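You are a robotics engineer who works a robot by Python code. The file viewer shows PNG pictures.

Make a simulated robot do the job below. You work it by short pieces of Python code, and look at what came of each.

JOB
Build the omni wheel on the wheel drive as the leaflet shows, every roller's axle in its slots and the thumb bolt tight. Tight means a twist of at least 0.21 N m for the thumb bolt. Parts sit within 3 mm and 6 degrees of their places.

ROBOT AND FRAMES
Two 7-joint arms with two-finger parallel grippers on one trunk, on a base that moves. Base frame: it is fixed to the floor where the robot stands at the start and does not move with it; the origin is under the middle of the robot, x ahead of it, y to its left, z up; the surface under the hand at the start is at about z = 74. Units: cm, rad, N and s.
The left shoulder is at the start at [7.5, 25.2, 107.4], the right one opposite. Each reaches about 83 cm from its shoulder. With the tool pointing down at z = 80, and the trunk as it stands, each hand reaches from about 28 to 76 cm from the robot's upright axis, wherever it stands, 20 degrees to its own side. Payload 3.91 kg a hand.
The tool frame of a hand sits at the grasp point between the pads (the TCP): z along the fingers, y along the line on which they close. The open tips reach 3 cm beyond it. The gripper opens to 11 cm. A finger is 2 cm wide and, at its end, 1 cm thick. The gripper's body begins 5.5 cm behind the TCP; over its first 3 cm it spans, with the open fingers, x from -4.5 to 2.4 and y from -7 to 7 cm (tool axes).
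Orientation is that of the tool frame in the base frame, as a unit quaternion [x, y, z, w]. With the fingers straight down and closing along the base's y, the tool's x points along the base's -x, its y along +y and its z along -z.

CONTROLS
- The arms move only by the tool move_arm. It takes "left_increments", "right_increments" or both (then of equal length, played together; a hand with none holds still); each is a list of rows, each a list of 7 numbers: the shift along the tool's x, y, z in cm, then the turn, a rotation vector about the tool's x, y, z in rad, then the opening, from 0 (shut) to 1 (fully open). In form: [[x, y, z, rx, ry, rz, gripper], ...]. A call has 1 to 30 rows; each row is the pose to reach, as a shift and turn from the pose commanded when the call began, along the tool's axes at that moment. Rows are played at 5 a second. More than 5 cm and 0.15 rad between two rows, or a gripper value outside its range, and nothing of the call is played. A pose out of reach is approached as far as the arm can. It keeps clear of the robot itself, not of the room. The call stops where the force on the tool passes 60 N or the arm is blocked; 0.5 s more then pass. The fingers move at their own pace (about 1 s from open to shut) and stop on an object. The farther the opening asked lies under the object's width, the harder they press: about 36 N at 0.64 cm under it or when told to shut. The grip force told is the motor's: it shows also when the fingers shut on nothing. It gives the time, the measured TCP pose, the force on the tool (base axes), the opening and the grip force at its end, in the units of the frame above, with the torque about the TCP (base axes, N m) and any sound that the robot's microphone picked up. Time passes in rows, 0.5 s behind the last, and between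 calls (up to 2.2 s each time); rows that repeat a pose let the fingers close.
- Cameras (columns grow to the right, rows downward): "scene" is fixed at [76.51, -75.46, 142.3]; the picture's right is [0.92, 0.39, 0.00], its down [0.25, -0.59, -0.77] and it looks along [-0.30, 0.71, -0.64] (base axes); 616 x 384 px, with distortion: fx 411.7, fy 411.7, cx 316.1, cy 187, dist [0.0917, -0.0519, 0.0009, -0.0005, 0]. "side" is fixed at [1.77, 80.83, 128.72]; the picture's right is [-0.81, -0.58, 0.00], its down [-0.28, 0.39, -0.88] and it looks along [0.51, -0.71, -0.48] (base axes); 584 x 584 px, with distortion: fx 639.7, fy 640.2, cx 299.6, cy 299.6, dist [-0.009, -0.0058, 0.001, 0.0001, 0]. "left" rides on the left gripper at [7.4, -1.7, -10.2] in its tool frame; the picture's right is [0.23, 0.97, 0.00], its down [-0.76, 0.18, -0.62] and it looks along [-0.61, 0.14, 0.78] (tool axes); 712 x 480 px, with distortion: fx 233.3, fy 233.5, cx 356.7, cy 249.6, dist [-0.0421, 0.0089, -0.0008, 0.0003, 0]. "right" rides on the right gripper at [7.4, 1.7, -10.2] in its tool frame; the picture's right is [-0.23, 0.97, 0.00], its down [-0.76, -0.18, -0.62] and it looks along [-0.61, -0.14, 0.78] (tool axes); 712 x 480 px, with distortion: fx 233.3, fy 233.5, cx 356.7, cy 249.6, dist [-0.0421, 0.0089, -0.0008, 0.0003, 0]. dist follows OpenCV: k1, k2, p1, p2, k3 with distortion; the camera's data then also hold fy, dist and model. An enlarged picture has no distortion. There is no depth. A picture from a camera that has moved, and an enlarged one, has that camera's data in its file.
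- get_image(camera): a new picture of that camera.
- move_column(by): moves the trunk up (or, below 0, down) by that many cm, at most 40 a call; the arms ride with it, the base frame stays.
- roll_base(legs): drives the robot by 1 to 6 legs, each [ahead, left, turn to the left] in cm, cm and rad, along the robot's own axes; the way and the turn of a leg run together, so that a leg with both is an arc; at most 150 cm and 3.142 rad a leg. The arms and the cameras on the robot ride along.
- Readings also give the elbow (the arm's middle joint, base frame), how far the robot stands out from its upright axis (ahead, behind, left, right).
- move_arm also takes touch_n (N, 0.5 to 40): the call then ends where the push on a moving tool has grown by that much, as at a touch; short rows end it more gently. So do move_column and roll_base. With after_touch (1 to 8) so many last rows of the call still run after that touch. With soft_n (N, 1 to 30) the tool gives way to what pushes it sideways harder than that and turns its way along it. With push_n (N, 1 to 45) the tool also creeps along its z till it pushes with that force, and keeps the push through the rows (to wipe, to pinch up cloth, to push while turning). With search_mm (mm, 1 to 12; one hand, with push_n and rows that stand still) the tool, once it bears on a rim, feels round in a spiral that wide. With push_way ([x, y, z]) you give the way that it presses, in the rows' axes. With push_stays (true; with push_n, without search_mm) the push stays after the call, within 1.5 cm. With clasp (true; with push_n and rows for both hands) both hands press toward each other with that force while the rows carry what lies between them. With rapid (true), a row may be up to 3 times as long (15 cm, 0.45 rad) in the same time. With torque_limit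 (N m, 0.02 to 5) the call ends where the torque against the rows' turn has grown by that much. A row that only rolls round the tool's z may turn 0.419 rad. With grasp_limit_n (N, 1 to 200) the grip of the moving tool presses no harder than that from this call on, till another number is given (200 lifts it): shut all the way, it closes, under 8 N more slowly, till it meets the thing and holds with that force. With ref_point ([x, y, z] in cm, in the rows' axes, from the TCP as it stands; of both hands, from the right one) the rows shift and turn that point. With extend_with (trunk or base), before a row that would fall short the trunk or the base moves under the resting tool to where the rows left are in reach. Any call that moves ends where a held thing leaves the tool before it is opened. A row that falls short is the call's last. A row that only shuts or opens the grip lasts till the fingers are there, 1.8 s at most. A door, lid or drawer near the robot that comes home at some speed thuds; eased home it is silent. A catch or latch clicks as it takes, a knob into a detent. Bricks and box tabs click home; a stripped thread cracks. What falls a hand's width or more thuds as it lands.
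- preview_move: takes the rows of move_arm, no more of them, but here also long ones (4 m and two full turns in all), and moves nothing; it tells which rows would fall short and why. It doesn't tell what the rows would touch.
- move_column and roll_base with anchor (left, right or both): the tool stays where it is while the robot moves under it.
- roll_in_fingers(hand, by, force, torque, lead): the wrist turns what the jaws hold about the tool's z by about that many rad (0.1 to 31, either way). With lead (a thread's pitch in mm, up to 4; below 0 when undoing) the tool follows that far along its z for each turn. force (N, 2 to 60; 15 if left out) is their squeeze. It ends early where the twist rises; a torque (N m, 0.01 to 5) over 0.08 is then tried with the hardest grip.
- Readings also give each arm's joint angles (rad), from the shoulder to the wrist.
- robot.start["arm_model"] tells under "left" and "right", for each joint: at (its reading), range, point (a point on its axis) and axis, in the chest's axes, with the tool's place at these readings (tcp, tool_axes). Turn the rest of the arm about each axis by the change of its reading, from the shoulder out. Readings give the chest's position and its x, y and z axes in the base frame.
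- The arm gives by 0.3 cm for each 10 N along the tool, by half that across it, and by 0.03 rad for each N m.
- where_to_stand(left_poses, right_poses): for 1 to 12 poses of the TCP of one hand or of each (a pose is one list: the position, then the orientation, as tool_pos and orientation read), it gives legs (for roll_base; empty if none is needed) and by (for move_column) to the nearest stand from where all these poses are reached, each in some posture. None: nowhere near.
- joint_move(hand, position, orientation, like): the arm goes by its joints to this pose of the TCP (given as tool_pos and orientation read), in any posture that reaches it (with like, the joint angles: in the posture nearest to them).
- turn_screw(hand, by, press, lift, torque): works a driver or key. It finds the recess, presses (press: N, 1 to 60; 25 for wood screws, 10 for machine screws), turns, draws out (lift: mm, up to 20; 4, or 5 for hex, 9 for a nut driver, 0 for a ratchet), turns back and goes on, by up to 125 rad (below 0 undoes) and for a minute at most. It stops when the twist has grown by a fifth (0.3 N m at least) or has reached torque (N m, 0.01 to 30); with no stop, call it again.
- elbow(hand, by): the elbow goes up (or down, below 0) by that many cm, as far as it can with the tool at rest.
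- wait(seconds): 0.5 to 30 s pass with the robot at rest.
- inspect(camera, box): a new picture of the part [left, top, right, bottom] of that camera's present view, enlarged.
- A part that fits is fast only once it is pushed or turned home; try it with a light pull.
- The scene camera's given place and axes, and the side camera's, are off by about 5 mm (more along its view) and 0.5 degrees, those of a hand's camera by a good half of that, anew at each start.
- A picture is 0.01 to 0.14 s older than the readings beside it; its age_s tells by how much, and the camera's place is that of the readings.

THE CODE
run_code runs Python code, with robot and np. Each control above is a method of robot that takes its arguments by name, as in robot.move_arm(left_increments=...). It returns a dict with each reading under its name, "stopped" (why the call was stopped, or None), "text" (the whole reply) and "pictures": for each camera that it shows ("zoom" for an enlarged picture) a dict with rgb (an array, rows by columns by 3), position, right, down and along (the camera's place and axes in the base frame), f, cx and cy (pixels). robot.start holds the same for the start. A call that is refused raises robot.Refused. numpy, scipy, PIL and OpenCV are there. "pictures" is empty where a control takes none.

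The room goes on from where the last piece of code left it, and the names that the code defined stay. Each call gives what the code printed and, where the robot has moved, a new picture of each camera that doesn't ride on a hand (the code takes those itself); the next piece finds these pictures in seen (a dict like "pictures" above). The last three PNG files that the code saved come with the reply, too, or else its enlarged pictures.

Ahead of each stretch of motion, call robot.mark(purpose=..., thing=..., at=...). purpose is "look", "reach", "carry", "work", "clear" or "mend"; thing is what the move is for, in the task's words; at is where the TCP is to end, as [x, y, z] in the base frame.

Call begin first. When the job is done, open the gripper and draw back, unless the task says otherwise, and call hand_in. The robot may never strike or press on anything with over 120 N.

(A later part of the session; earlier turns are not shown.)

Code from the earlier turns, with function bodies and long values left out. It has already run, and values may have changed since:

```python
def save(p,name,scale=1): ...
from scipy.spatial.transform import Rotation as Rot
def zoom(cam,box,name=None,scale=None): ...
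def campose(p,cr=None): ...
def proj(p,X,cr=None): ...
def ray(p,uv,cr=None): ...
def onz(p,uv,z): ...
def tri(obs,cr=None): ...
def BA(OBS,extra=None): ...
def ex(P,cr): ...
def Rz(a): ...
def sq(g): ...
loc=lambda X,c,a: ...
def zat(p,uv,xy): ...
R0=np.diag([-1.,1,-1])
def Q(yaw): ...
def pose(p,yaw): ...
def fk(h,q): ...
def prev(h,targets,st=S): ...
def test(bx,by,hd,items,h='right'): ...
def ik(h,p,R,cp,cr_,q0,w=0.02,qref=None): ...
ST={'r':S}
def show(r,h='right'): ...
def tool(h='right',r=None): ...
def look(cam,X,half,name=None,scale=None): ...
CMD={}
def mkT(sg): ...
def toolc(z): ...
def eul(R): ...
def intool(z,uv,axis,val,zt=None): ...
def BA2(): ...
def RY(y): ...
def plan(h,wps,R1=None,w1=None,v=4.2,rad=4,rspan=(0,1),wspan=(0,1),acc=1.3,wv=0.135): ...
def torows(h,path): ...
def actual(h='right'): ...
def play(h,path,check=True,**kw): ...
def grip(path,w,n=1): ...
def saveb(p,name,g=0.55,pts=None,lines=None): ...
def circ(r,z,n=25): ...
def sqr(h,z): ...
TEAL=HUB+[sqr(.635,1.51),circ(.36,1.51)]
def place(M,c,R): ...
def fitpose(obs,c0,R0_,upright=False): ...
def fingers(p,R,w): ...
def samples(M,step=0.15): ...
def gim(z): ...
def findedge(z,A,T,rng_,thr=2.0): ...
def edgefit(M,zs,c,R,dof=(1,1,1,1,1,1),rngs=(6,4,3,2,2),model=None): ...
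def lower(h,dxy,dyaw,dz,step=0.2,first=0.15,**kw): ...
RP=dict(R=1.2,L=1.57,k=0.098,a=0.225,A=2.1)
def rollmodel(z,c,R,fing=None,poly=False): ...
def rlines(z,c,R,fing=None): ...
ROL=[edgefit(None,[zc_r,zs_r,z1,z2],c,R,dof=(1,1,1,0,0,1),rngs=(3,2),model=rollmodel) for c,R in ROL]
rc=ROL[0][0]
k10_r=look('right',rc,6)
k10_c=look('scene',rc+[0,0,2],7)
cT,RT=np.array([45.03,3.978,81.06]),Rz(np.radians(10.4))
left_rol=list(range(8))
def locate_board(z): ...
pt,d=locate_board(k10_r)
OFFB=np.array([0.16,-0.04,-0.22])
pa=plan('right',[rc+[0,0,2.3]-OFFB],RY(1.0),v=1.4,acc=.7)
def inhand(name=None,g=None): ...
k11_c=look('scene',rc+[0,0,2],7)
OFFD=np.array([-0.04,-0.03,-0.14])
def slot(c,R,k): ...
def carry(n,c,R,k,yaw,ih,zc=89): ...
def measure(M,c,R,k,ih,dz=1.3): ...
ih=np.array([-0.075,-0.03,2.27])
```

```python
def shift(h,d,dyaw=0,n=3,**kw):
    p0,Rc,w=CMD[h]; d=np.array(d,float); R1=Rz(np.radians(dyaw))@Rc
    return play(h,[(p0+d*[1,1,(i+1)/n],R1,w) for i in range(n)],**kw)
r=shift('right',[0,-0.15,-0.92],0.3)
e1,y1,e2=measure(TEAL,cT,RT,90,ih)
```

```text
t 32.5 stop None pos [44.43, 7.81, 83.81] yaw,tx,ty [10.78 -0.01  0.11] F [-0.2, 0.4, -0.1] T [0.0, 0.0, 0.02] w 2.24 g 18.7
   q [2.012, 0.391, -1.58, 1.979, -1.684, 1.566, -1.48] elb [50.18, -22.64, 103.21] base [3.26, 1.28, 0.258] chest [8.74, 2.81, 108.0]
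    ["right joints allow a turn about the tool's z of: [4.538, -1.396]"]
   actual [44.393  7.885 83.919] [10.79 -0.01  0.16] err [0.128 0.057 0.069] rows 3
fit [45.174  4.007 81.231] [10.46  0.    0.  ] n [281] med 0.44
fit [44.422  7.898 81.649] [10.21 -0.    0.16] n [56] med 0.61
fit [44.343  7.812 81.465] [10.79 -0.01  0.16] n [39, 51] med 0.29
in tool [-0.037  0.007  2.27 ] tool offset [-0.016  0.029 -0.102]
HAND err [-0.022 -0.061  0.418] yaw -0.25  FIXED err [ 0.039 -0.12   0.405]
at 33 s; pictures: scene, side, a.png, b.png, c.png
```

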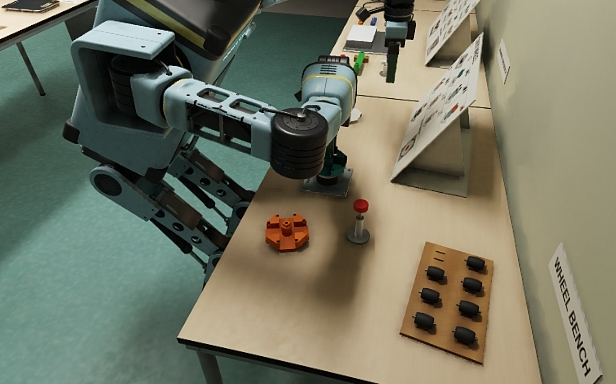

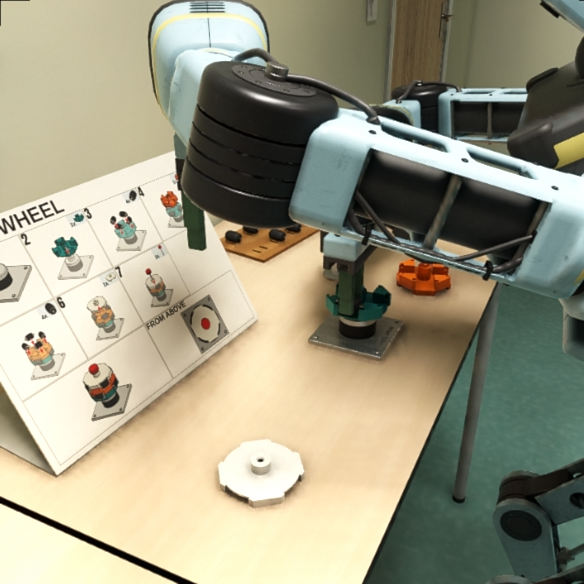

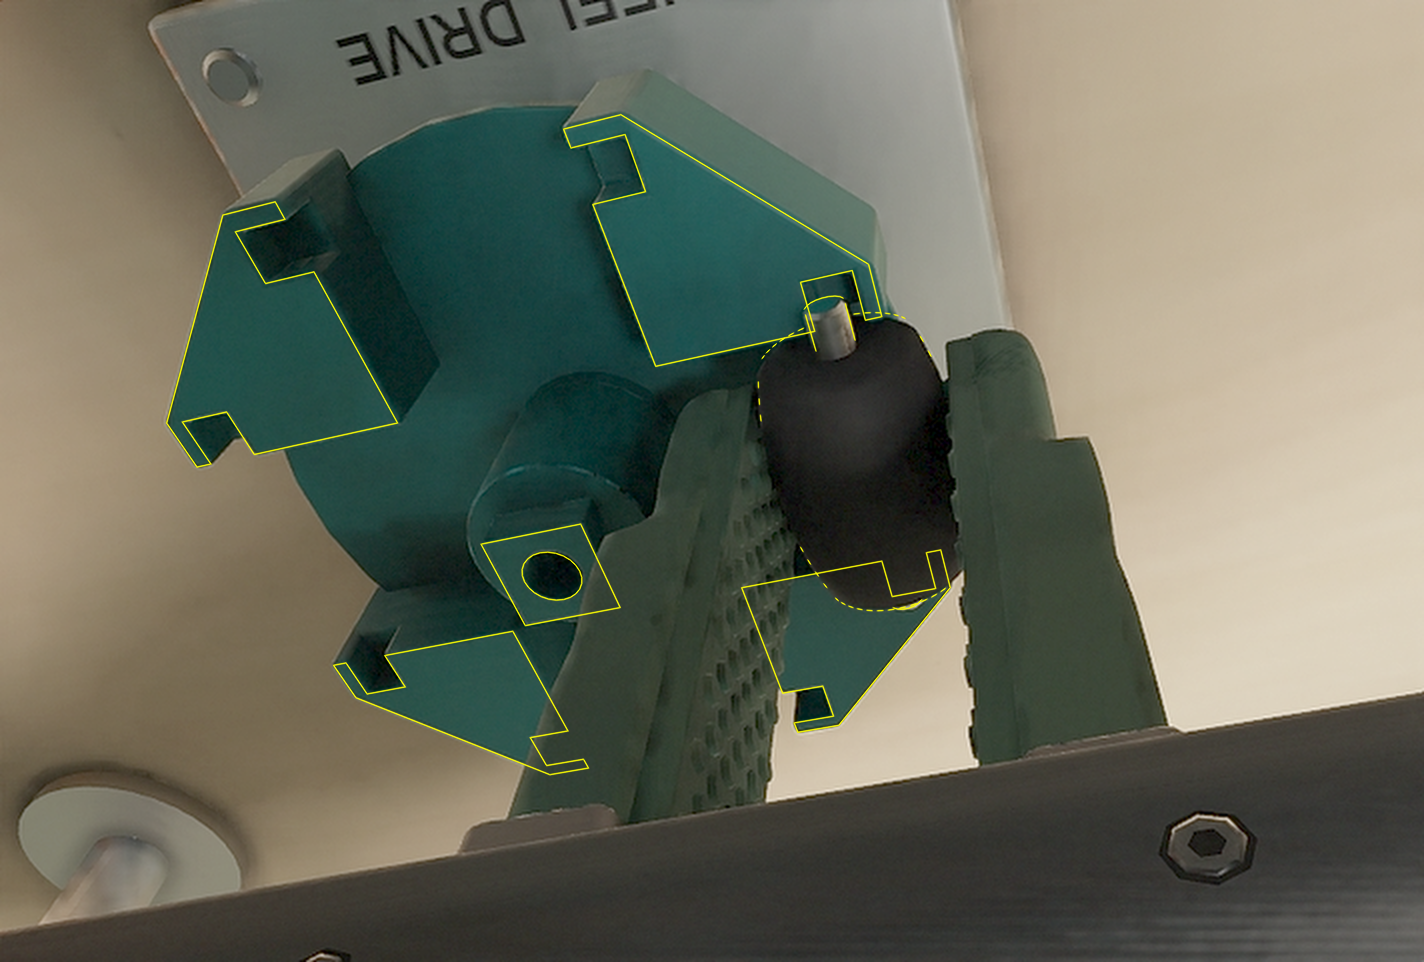

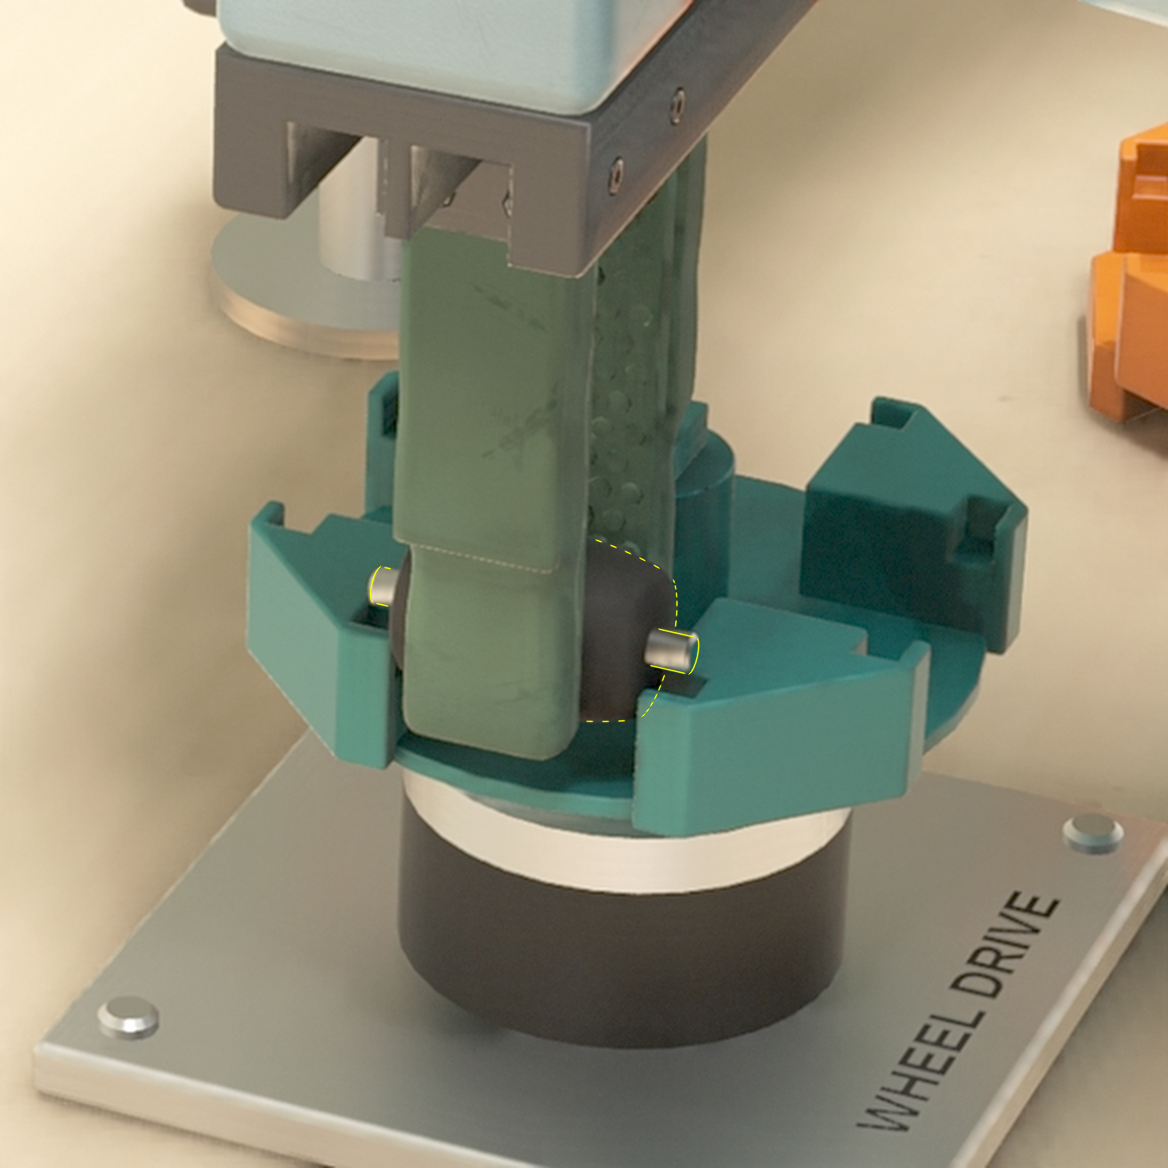

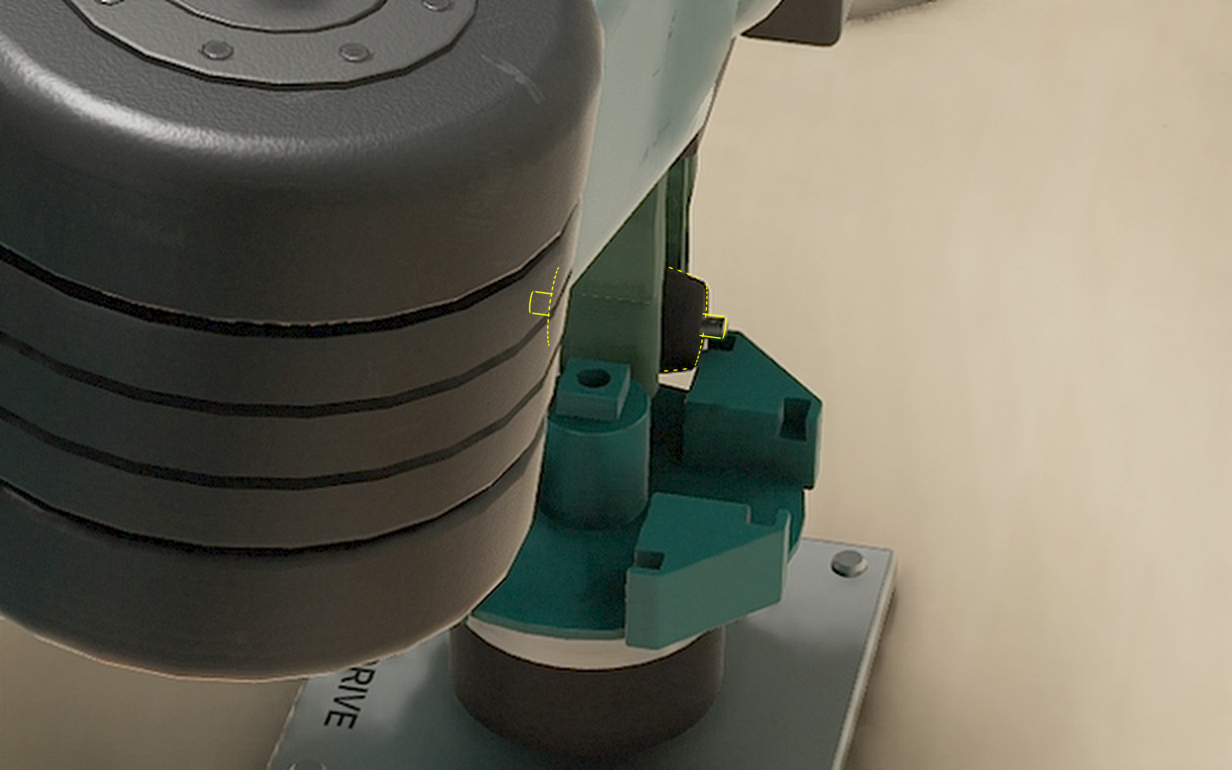

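```python
r=lower('right',[-0.01,0.08],0,0.79,step=.2,first=.08,touch_n=5)
e1,y1,e2=measure(TEAL,cT,RT,90,ih)
```

```text
t 34.0 stop None pos [44.34, 7.98, 83.02] yaw,tx,ty [10.78 -0.11 -0.01] F [-0.4, 0.0, 0.6] T [-0.01, -0.02, 0.0] w 2.24 g 18.5
   q [1.998, 0.387, -1.59, 1.972, -1.702, 1.555, -1.482] elb [49.99, -22.14, 102.84] base [3.26, 1.28, 0.258] chest [8.74, 2.82, 108.0]
    ["right joints allow a turn about the tool's z of: [4.538, -1.396]"]
   actual [44.375  7.952 82.954] [10.83 -0.11  0.2 ] err [ 0.12   0.045 -0.106] rows 5
fit [45.182  3.965 81.055] [10.92  0.    0.  ] n [317] med 0.53
fit [44.434  7.951 80.684] [10.71 -0.11  0.2 ] n [52] med 0.51
fit [44.35   7.932 80.67 ] [10.83 -0.11  0.2 ] n [29, 49] med 0.38
in tool [-0.066 -0.01   2.27 ] tool offset [-0.032  0.058 -0.101]
HAND err [ 0.014  0.04  -0.372] yaw -0.21  FIXED err [ 0.045 -0.    -0.39 ]
at 34 s; pictures: scene, side, a.png, b.png, c.png
```

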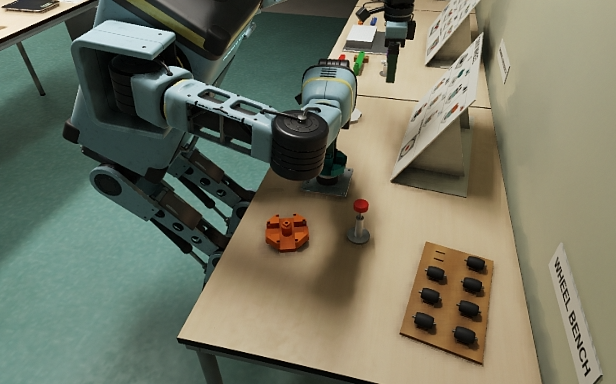

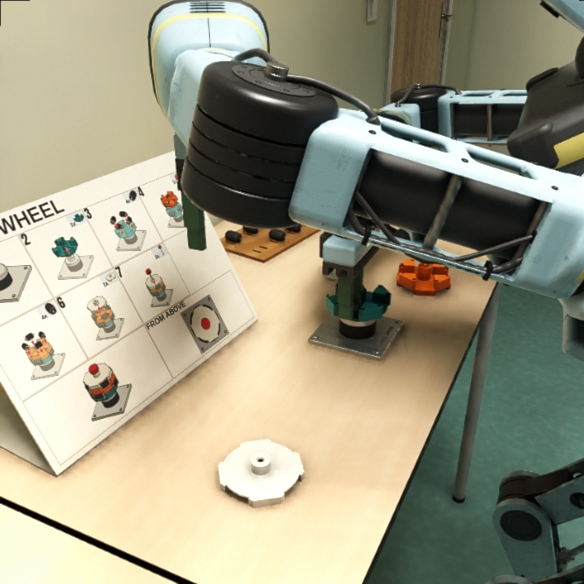

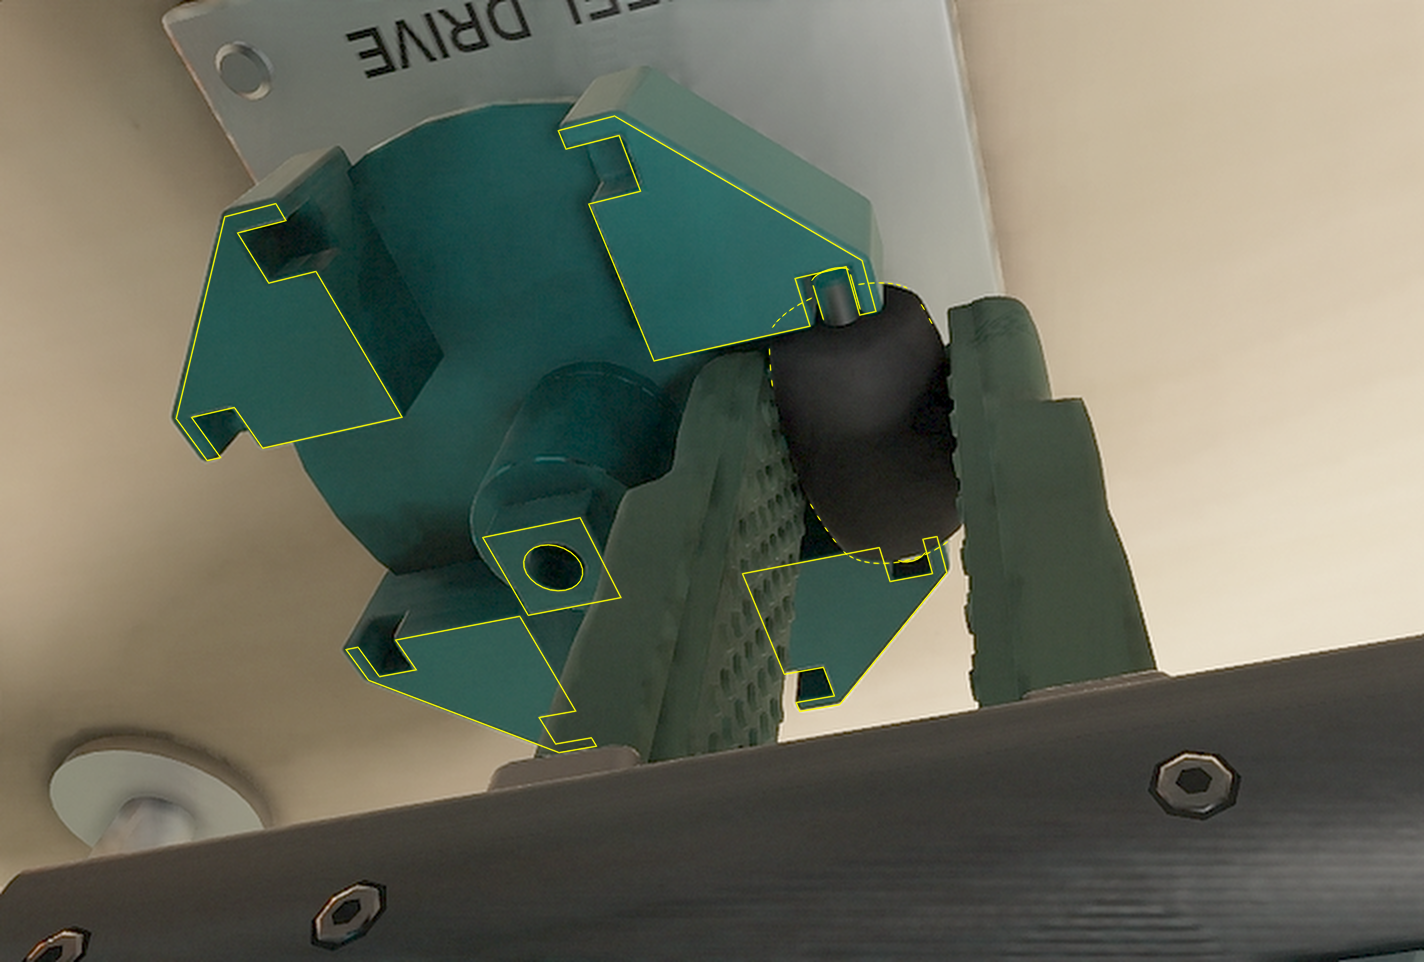

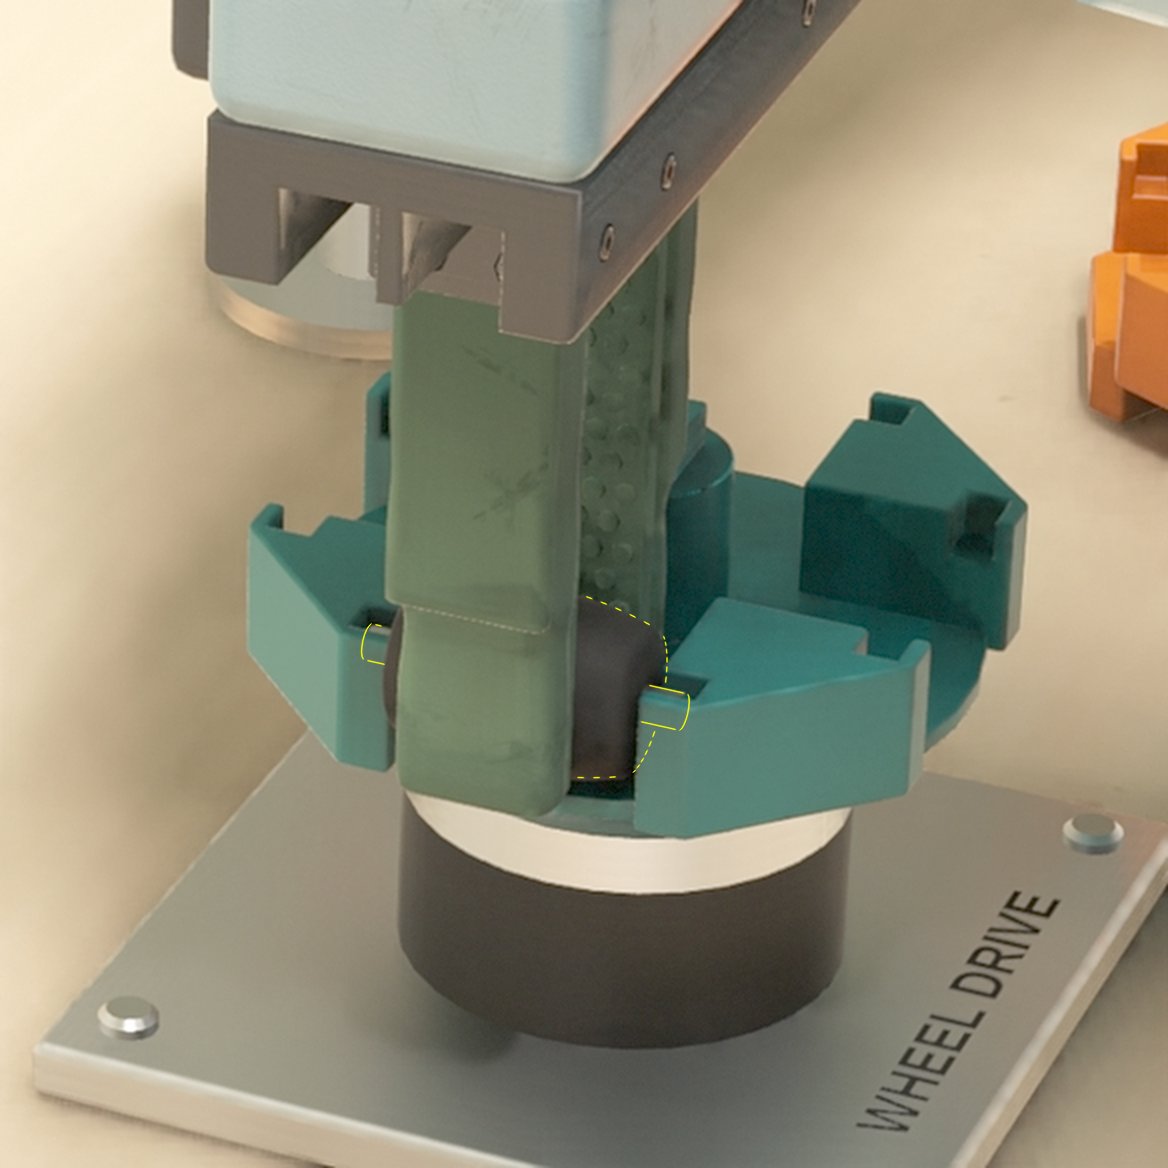

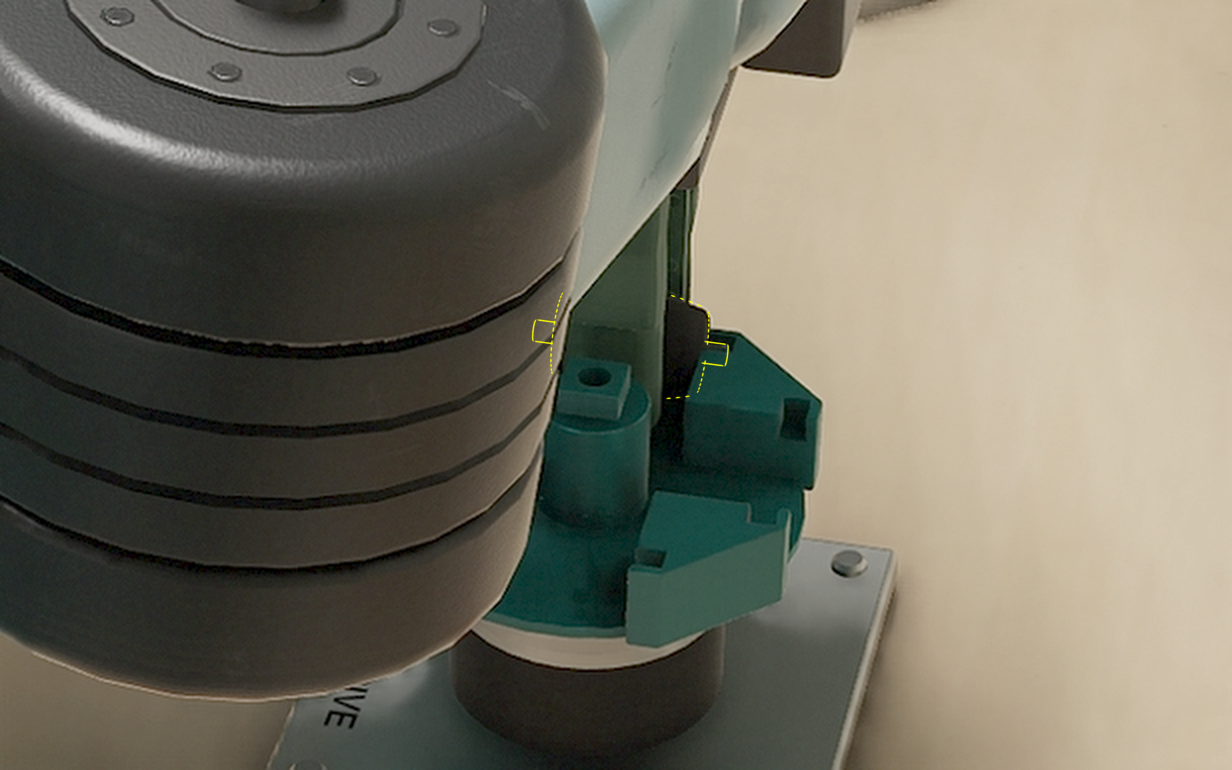

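```python
OFFB=np.array([0.12,-0.04,-0.21]); OFFD=np.array([-0.01,0.06,-0.10])
def release(n,w=3.0):
    c=CMD['right']; robot.mark(purpose='clear',thing='roller %d'%n,at=[float(c[0][0]),float(c[0][1]),float(c[0][2]+5)])
    r=play('right',[(c[0],c[1],w)],check=False); assert r['right_gripper_width']>2.8
def fetch(n,i,zc=89):
    rc=ROL[i][0]; t=rc+[0,0,2.28]-OFFB; p0=CMD['right'][0]
    robot.mark(purpose='reach',thing='roller %d'%n,at=[float(v) for v in rc+[0,0,2.28]])
    ztop=max(zc+.5,p0[2]+7)
    pa=plan('right',[[p0[0],p0[1],ztop],[t[0],t[1],zc-1],t],RY(1.1),4.1,rad=[3,5.5],rspan=(.12,.78),wspan=(.25,.6),acc=.9)
    r=play('right',pa); assert r['stopped'] is None
    z=look('right',rc,6); pt,d=locate_board(z); print('tool minus roller',pt-rc); saveb(z,'a.png',lines=sum([rlines(z,ROL[j][0]+d,Rz(.012)) for j in left_rol],[]))
    return pt-rc
def pinch(i):
    c=CMD['right']; r=play('right',[(c[0],c[1],0.)]*2,check=False,grasp_limit_n=18); left_rol.remove(i)
    assert 2.1<r['right_gripper_width']<2.5
    return inhand('b.png')[0]
left_rol.remove(0)
release(1); d=fetch(2,1)
h_s=look('side',[45,4,80.5],7,scale=2); saveb(h_s,'c.png',lines=place(TEAL,cT,RT))
if np.abs(d[:2]).max()<.25: ih=pinch(1)
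```

```text
t 34.5 stop None pos [44.33, 7.97, 83.02] yaw,tx,ty [10.78 -0.11 -0.01] F [-0.1, -0.2, -0.2] T [0.02, -0.01, 0.02] w 2.96 g 0.0
   q [2.0, 0.387, -1.59, 1.972, -1.703, 1.555, -1.482] elb [49.99, -22.14, 102.84] base [3.26, 1.28, 0.258] chest [8.74, 2.82, 108.0]
    ["right joints allow a turn about the tool's z of: [4.538, -1.396]"]
   actual [44.368  7.932 82.946] [10.83 -0.1   0.19] err [ 0.112  0.025 -0.114] rows 1
t 38.6 stop None pos [76.95, -16.97, 78.15] yaw,tx,ty [0.8  0.11 0.23] F [-0.3, 0.7, -0.4] T [0.0, -0.03, 0.0] w 4.04 g 0.1
   q [1.934, 0.585, -1.497, 0.82, -1.663, 1.44, -2.658] elb [49.02, -28.88, 101.7] base [3.26, 1.28, 0.258] chest [8.74, 2.82, 107.97]
    ["right joints allow a turn about the tool's z of: [5.585, -0.349]"]
   actual [ 76.944 -17.081  78.325] [ 0.85 -0.06  0.28] err [-0.015 -0.106  0.083] rows 18
fit [ 77.051 -11.267  76.06 ] [0. 0. 0.] n [294] med 0.76
tool minus roller [-0.164 -0.02   2.252]
t 39.9 stop None pos [76.96, -16.95, 78.14] yaw,tx,ty [0.8  0.11 0.12] F [0.3, -0.2, -0.2] T [-0.02, 0.0, 0.01] w 2.45 g 18.0
   q [1.934, 0.585, -1.497, 0.82, -1.663, 1.44, -2.656] elb [49.02, -28.88, 101.7] base [3.26, 1.28, 0.258] chest [8.74, 2.82, 107.97]
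    ["right joints allow a turn about the tool's z of: [5.585, -0.349]"]
   actual [ 76.955 -17.063  78.306] [ 0.8  -0.04  0.27] err [-0.004 -0.089  0.064] rows 2
fit [ 77.093 -17.096  76.006] [ 0.18 -0.04  0.27] n [67] med 0.59
in tool (z fixed) [-0.148 -0.033  2.299] [-0.624  0.003  0.   ]
fit [ 77.137 -17.115  75.943] [ 0.54 -0.04  0.27] n [66] med 0.5
in tool (z free) [-0.192 -0.053  2.362]
at 40 s; pictures: scene, side, a.png, c.png, b.png
```

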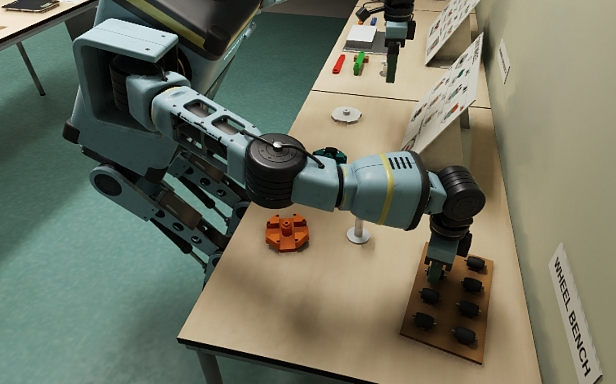

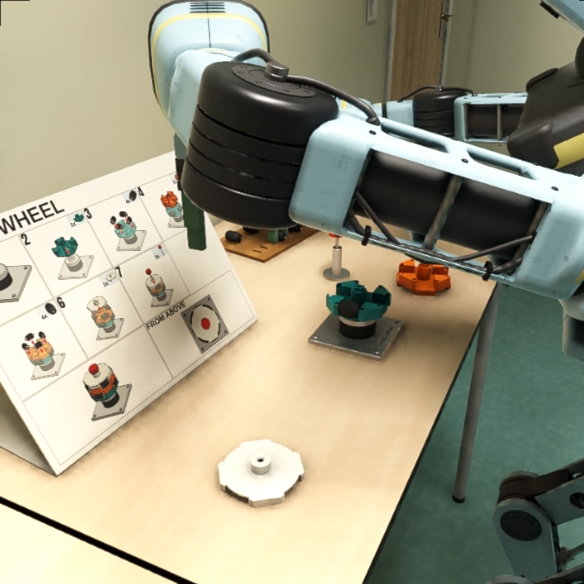

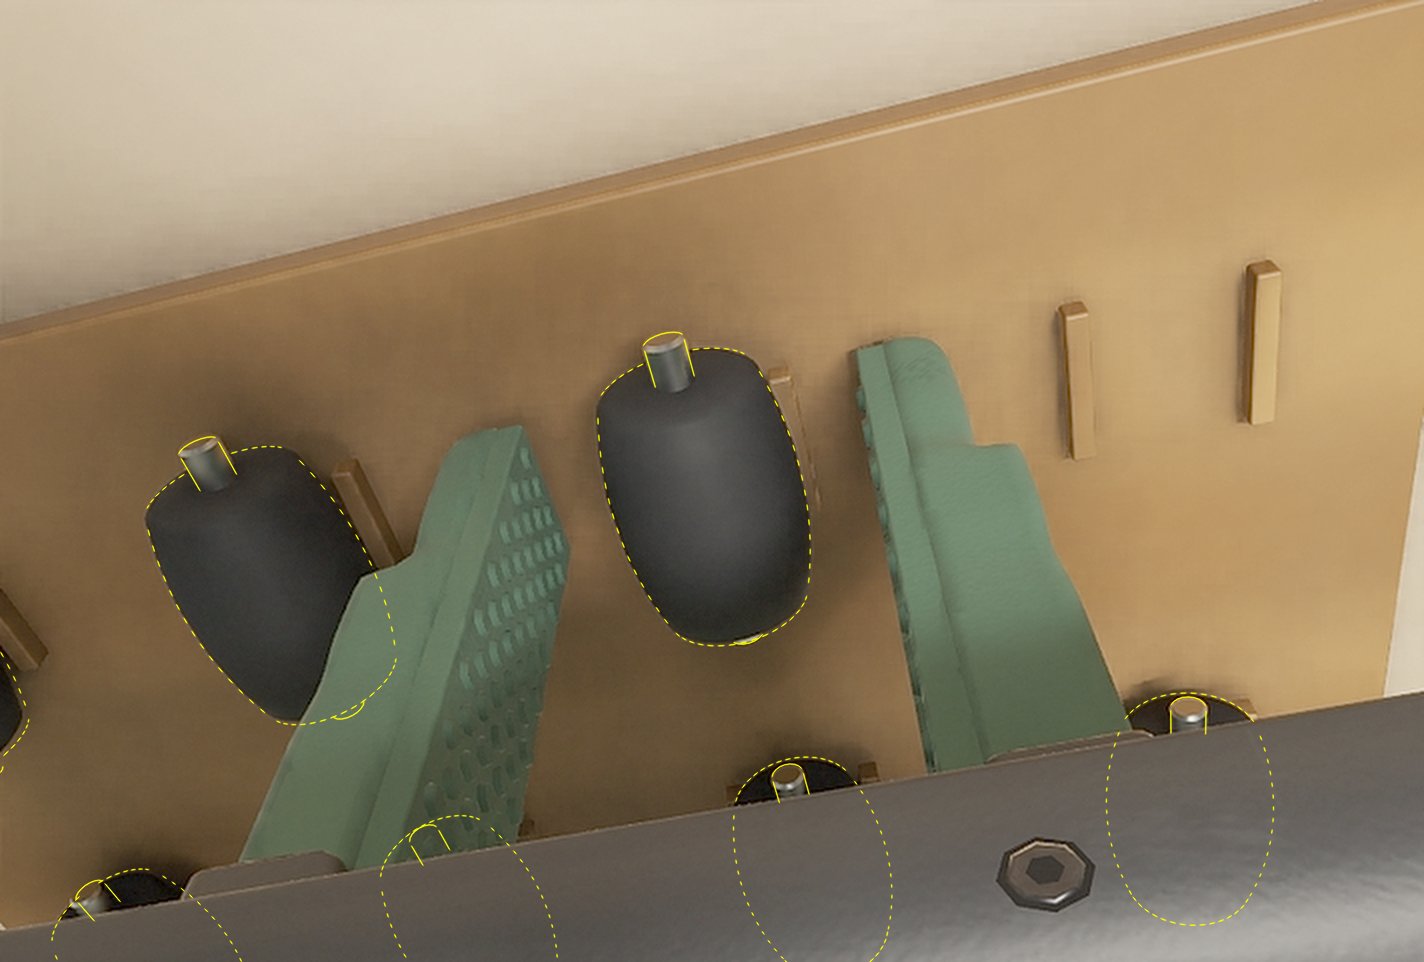

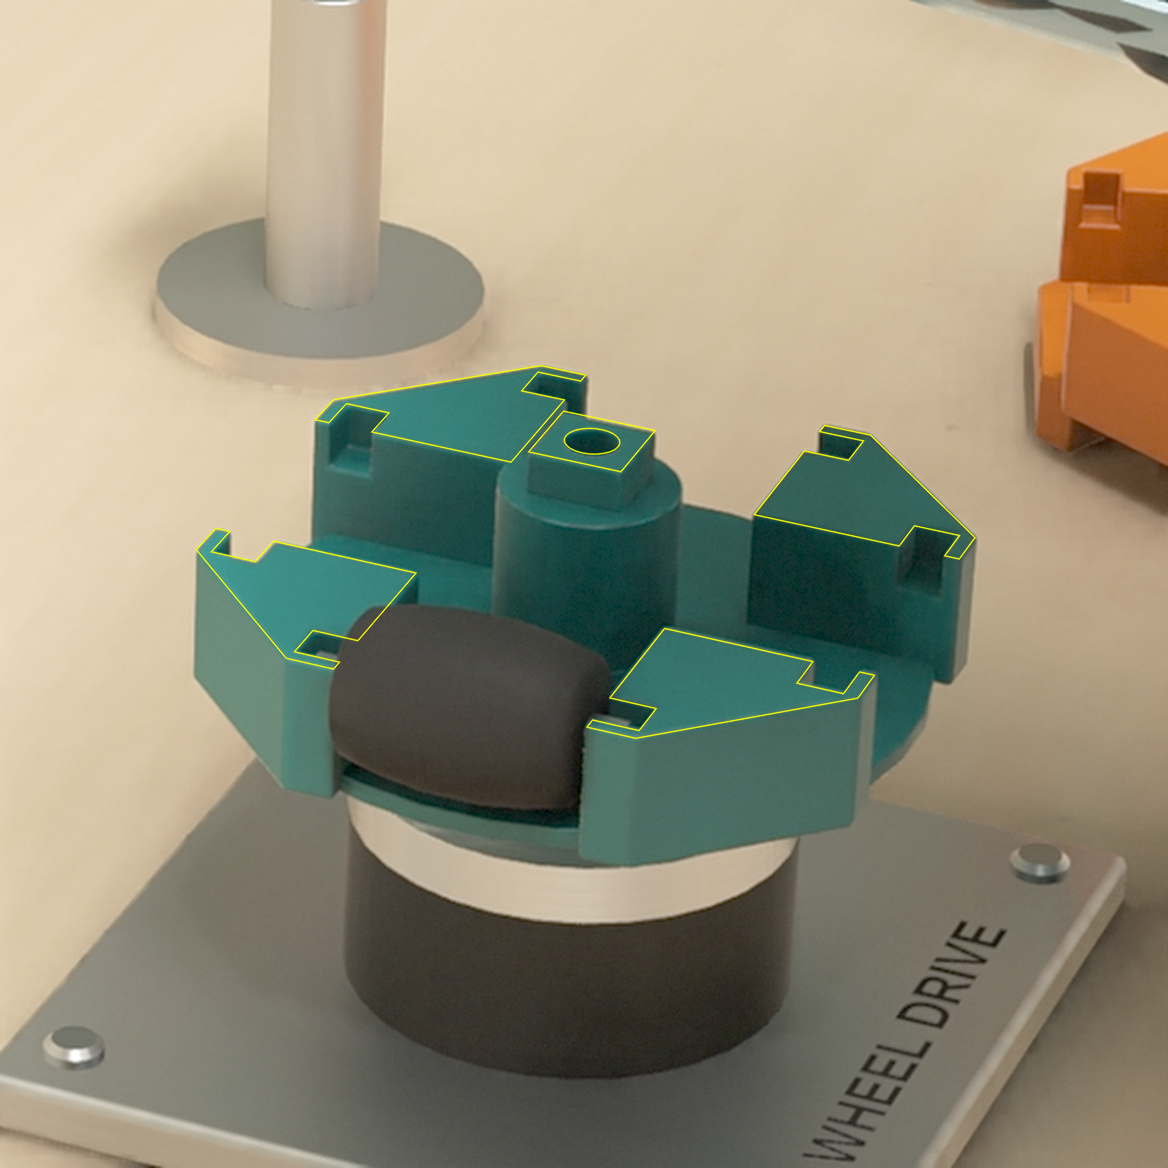

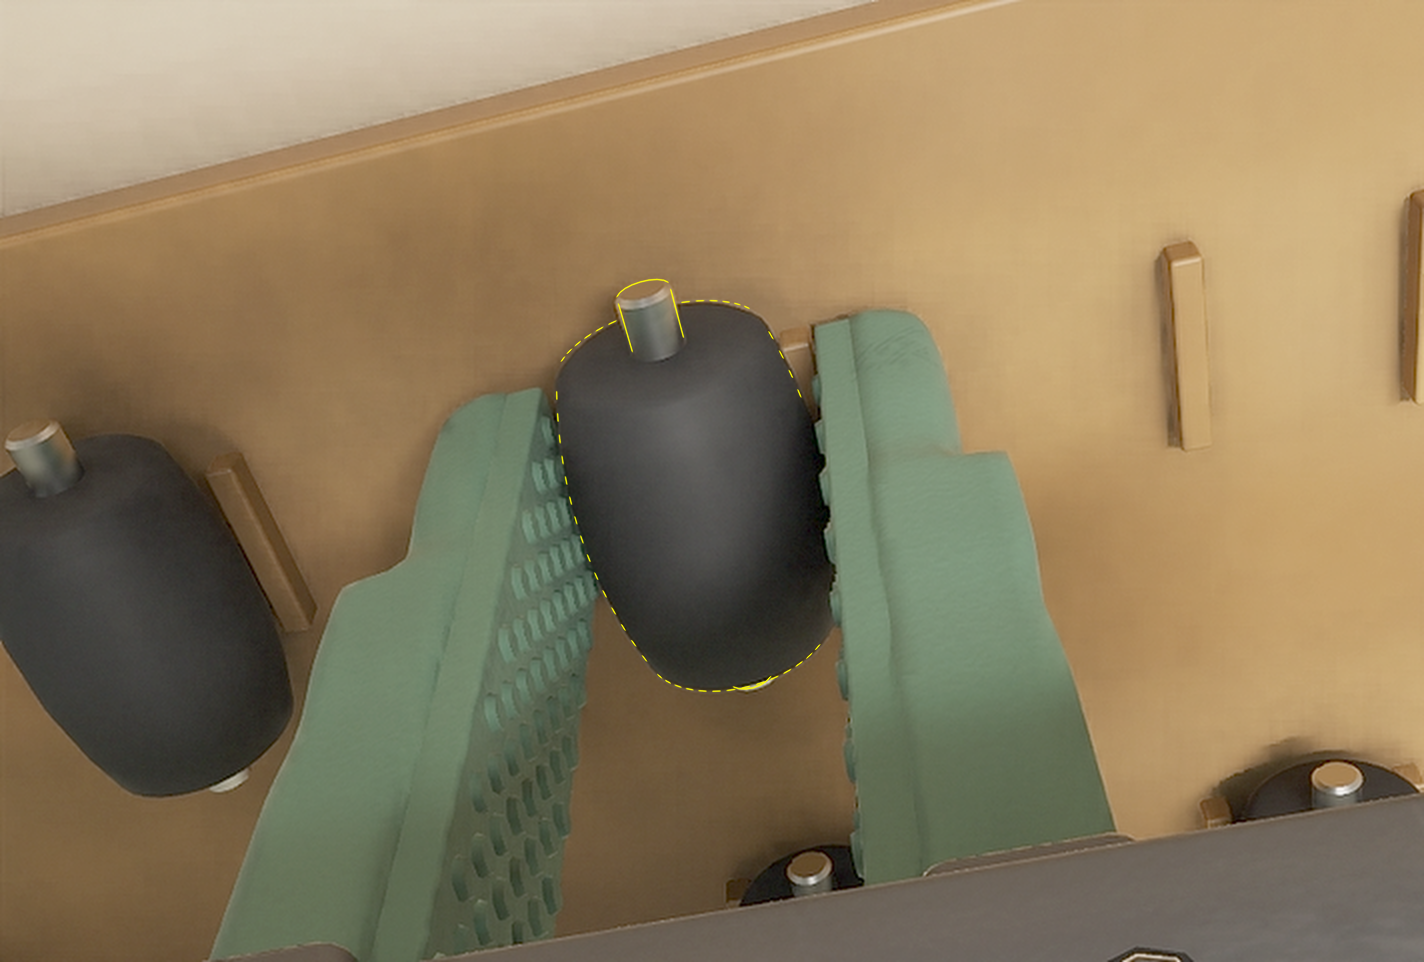

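```python
OFFB=np.array([0.03,-0.04,-0.36])
def carry(n,c,R,k,yaw,ih,zc=89,soft=False,hov=1.15):
    s=slot(c,R,k); R1=RY(yaw); tgt=s+[0,0,hov]-R1@ih-OFFD; c0=list(CMD['right']); pre=[]
    robot.mark(purpose='carry',thing='roller %d'%n,at=[float(v) for v in s+[0,0,2.0]])
    if soft:
        pre=[(c0[0]+[0,0,d],c0[1],0.) for d in(.1,.25)]; CMD['right']=list(pre[-1])
    p0=CMD['right'][0]
    pa=plan('right',[[p0[0],p0[1],zc-1],[tgt[0],tgt[1],max(zc,tgt[2]+4.5)],tgt],R1,rad=[7.5,2.5],rspan=(.1,.85),v=4.0,acc=1.0)
    CMD['right']=c0
    r=play('right',pre+pa); assert r['stopped'] is None; return r
ih=np.array([-0.14,-0.0,2.3])
r=carry(2,cT,RT,270,10.9,ih,zc=89,soft=True)
e1,y1,e2=measure(TEAL,cT,RT,270,ih)
```

```text
t 44.0 stop None pos [45.71, -0.04, 84.34] yaw,tx,ty [10.67  0.33  0.15] F [0.6, -1.0, -0.1] T [-0.01, 0.0, -0.03] w 2.26 g 18.1
   q [2.014, 0.648, -1.562, 2.15, -1.677, 1.567, -1.566] elb [48.96, -30.9, 103.45] base [3.26, 1.28, 0.258] chest [8.74, 2.82, 107.98]
    ["right joints allow a turn about the tool's z of: [4.538, -1.396]"]
   actual [45.519 -0.073 84.502] [10.75  0.32  0.12] err [-0.109 -0.011 -0.108] rows 18
fit [45.016  4.01  81.153] [10.26  0.    0.  ] n [285] med 0.36
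fit [45.643 -0.047 82.202] [10.51  0.32  0.12] n [58] med 0.43
fit [45.648 -0.082 82.166] [10.75  0.32  0.12] n [58, 60] med 0.45
in tool [-0.129 -0.011  2.3  ] tool offset [-0.095 -0.042 -0.201]
HAND err [-0.09  -0.101  1.049] yaw 0.25  FIXED err [-0.108 -0.106  1.106]
at 44 s; pictures: scene, side, a.png, b.png, c.png
```

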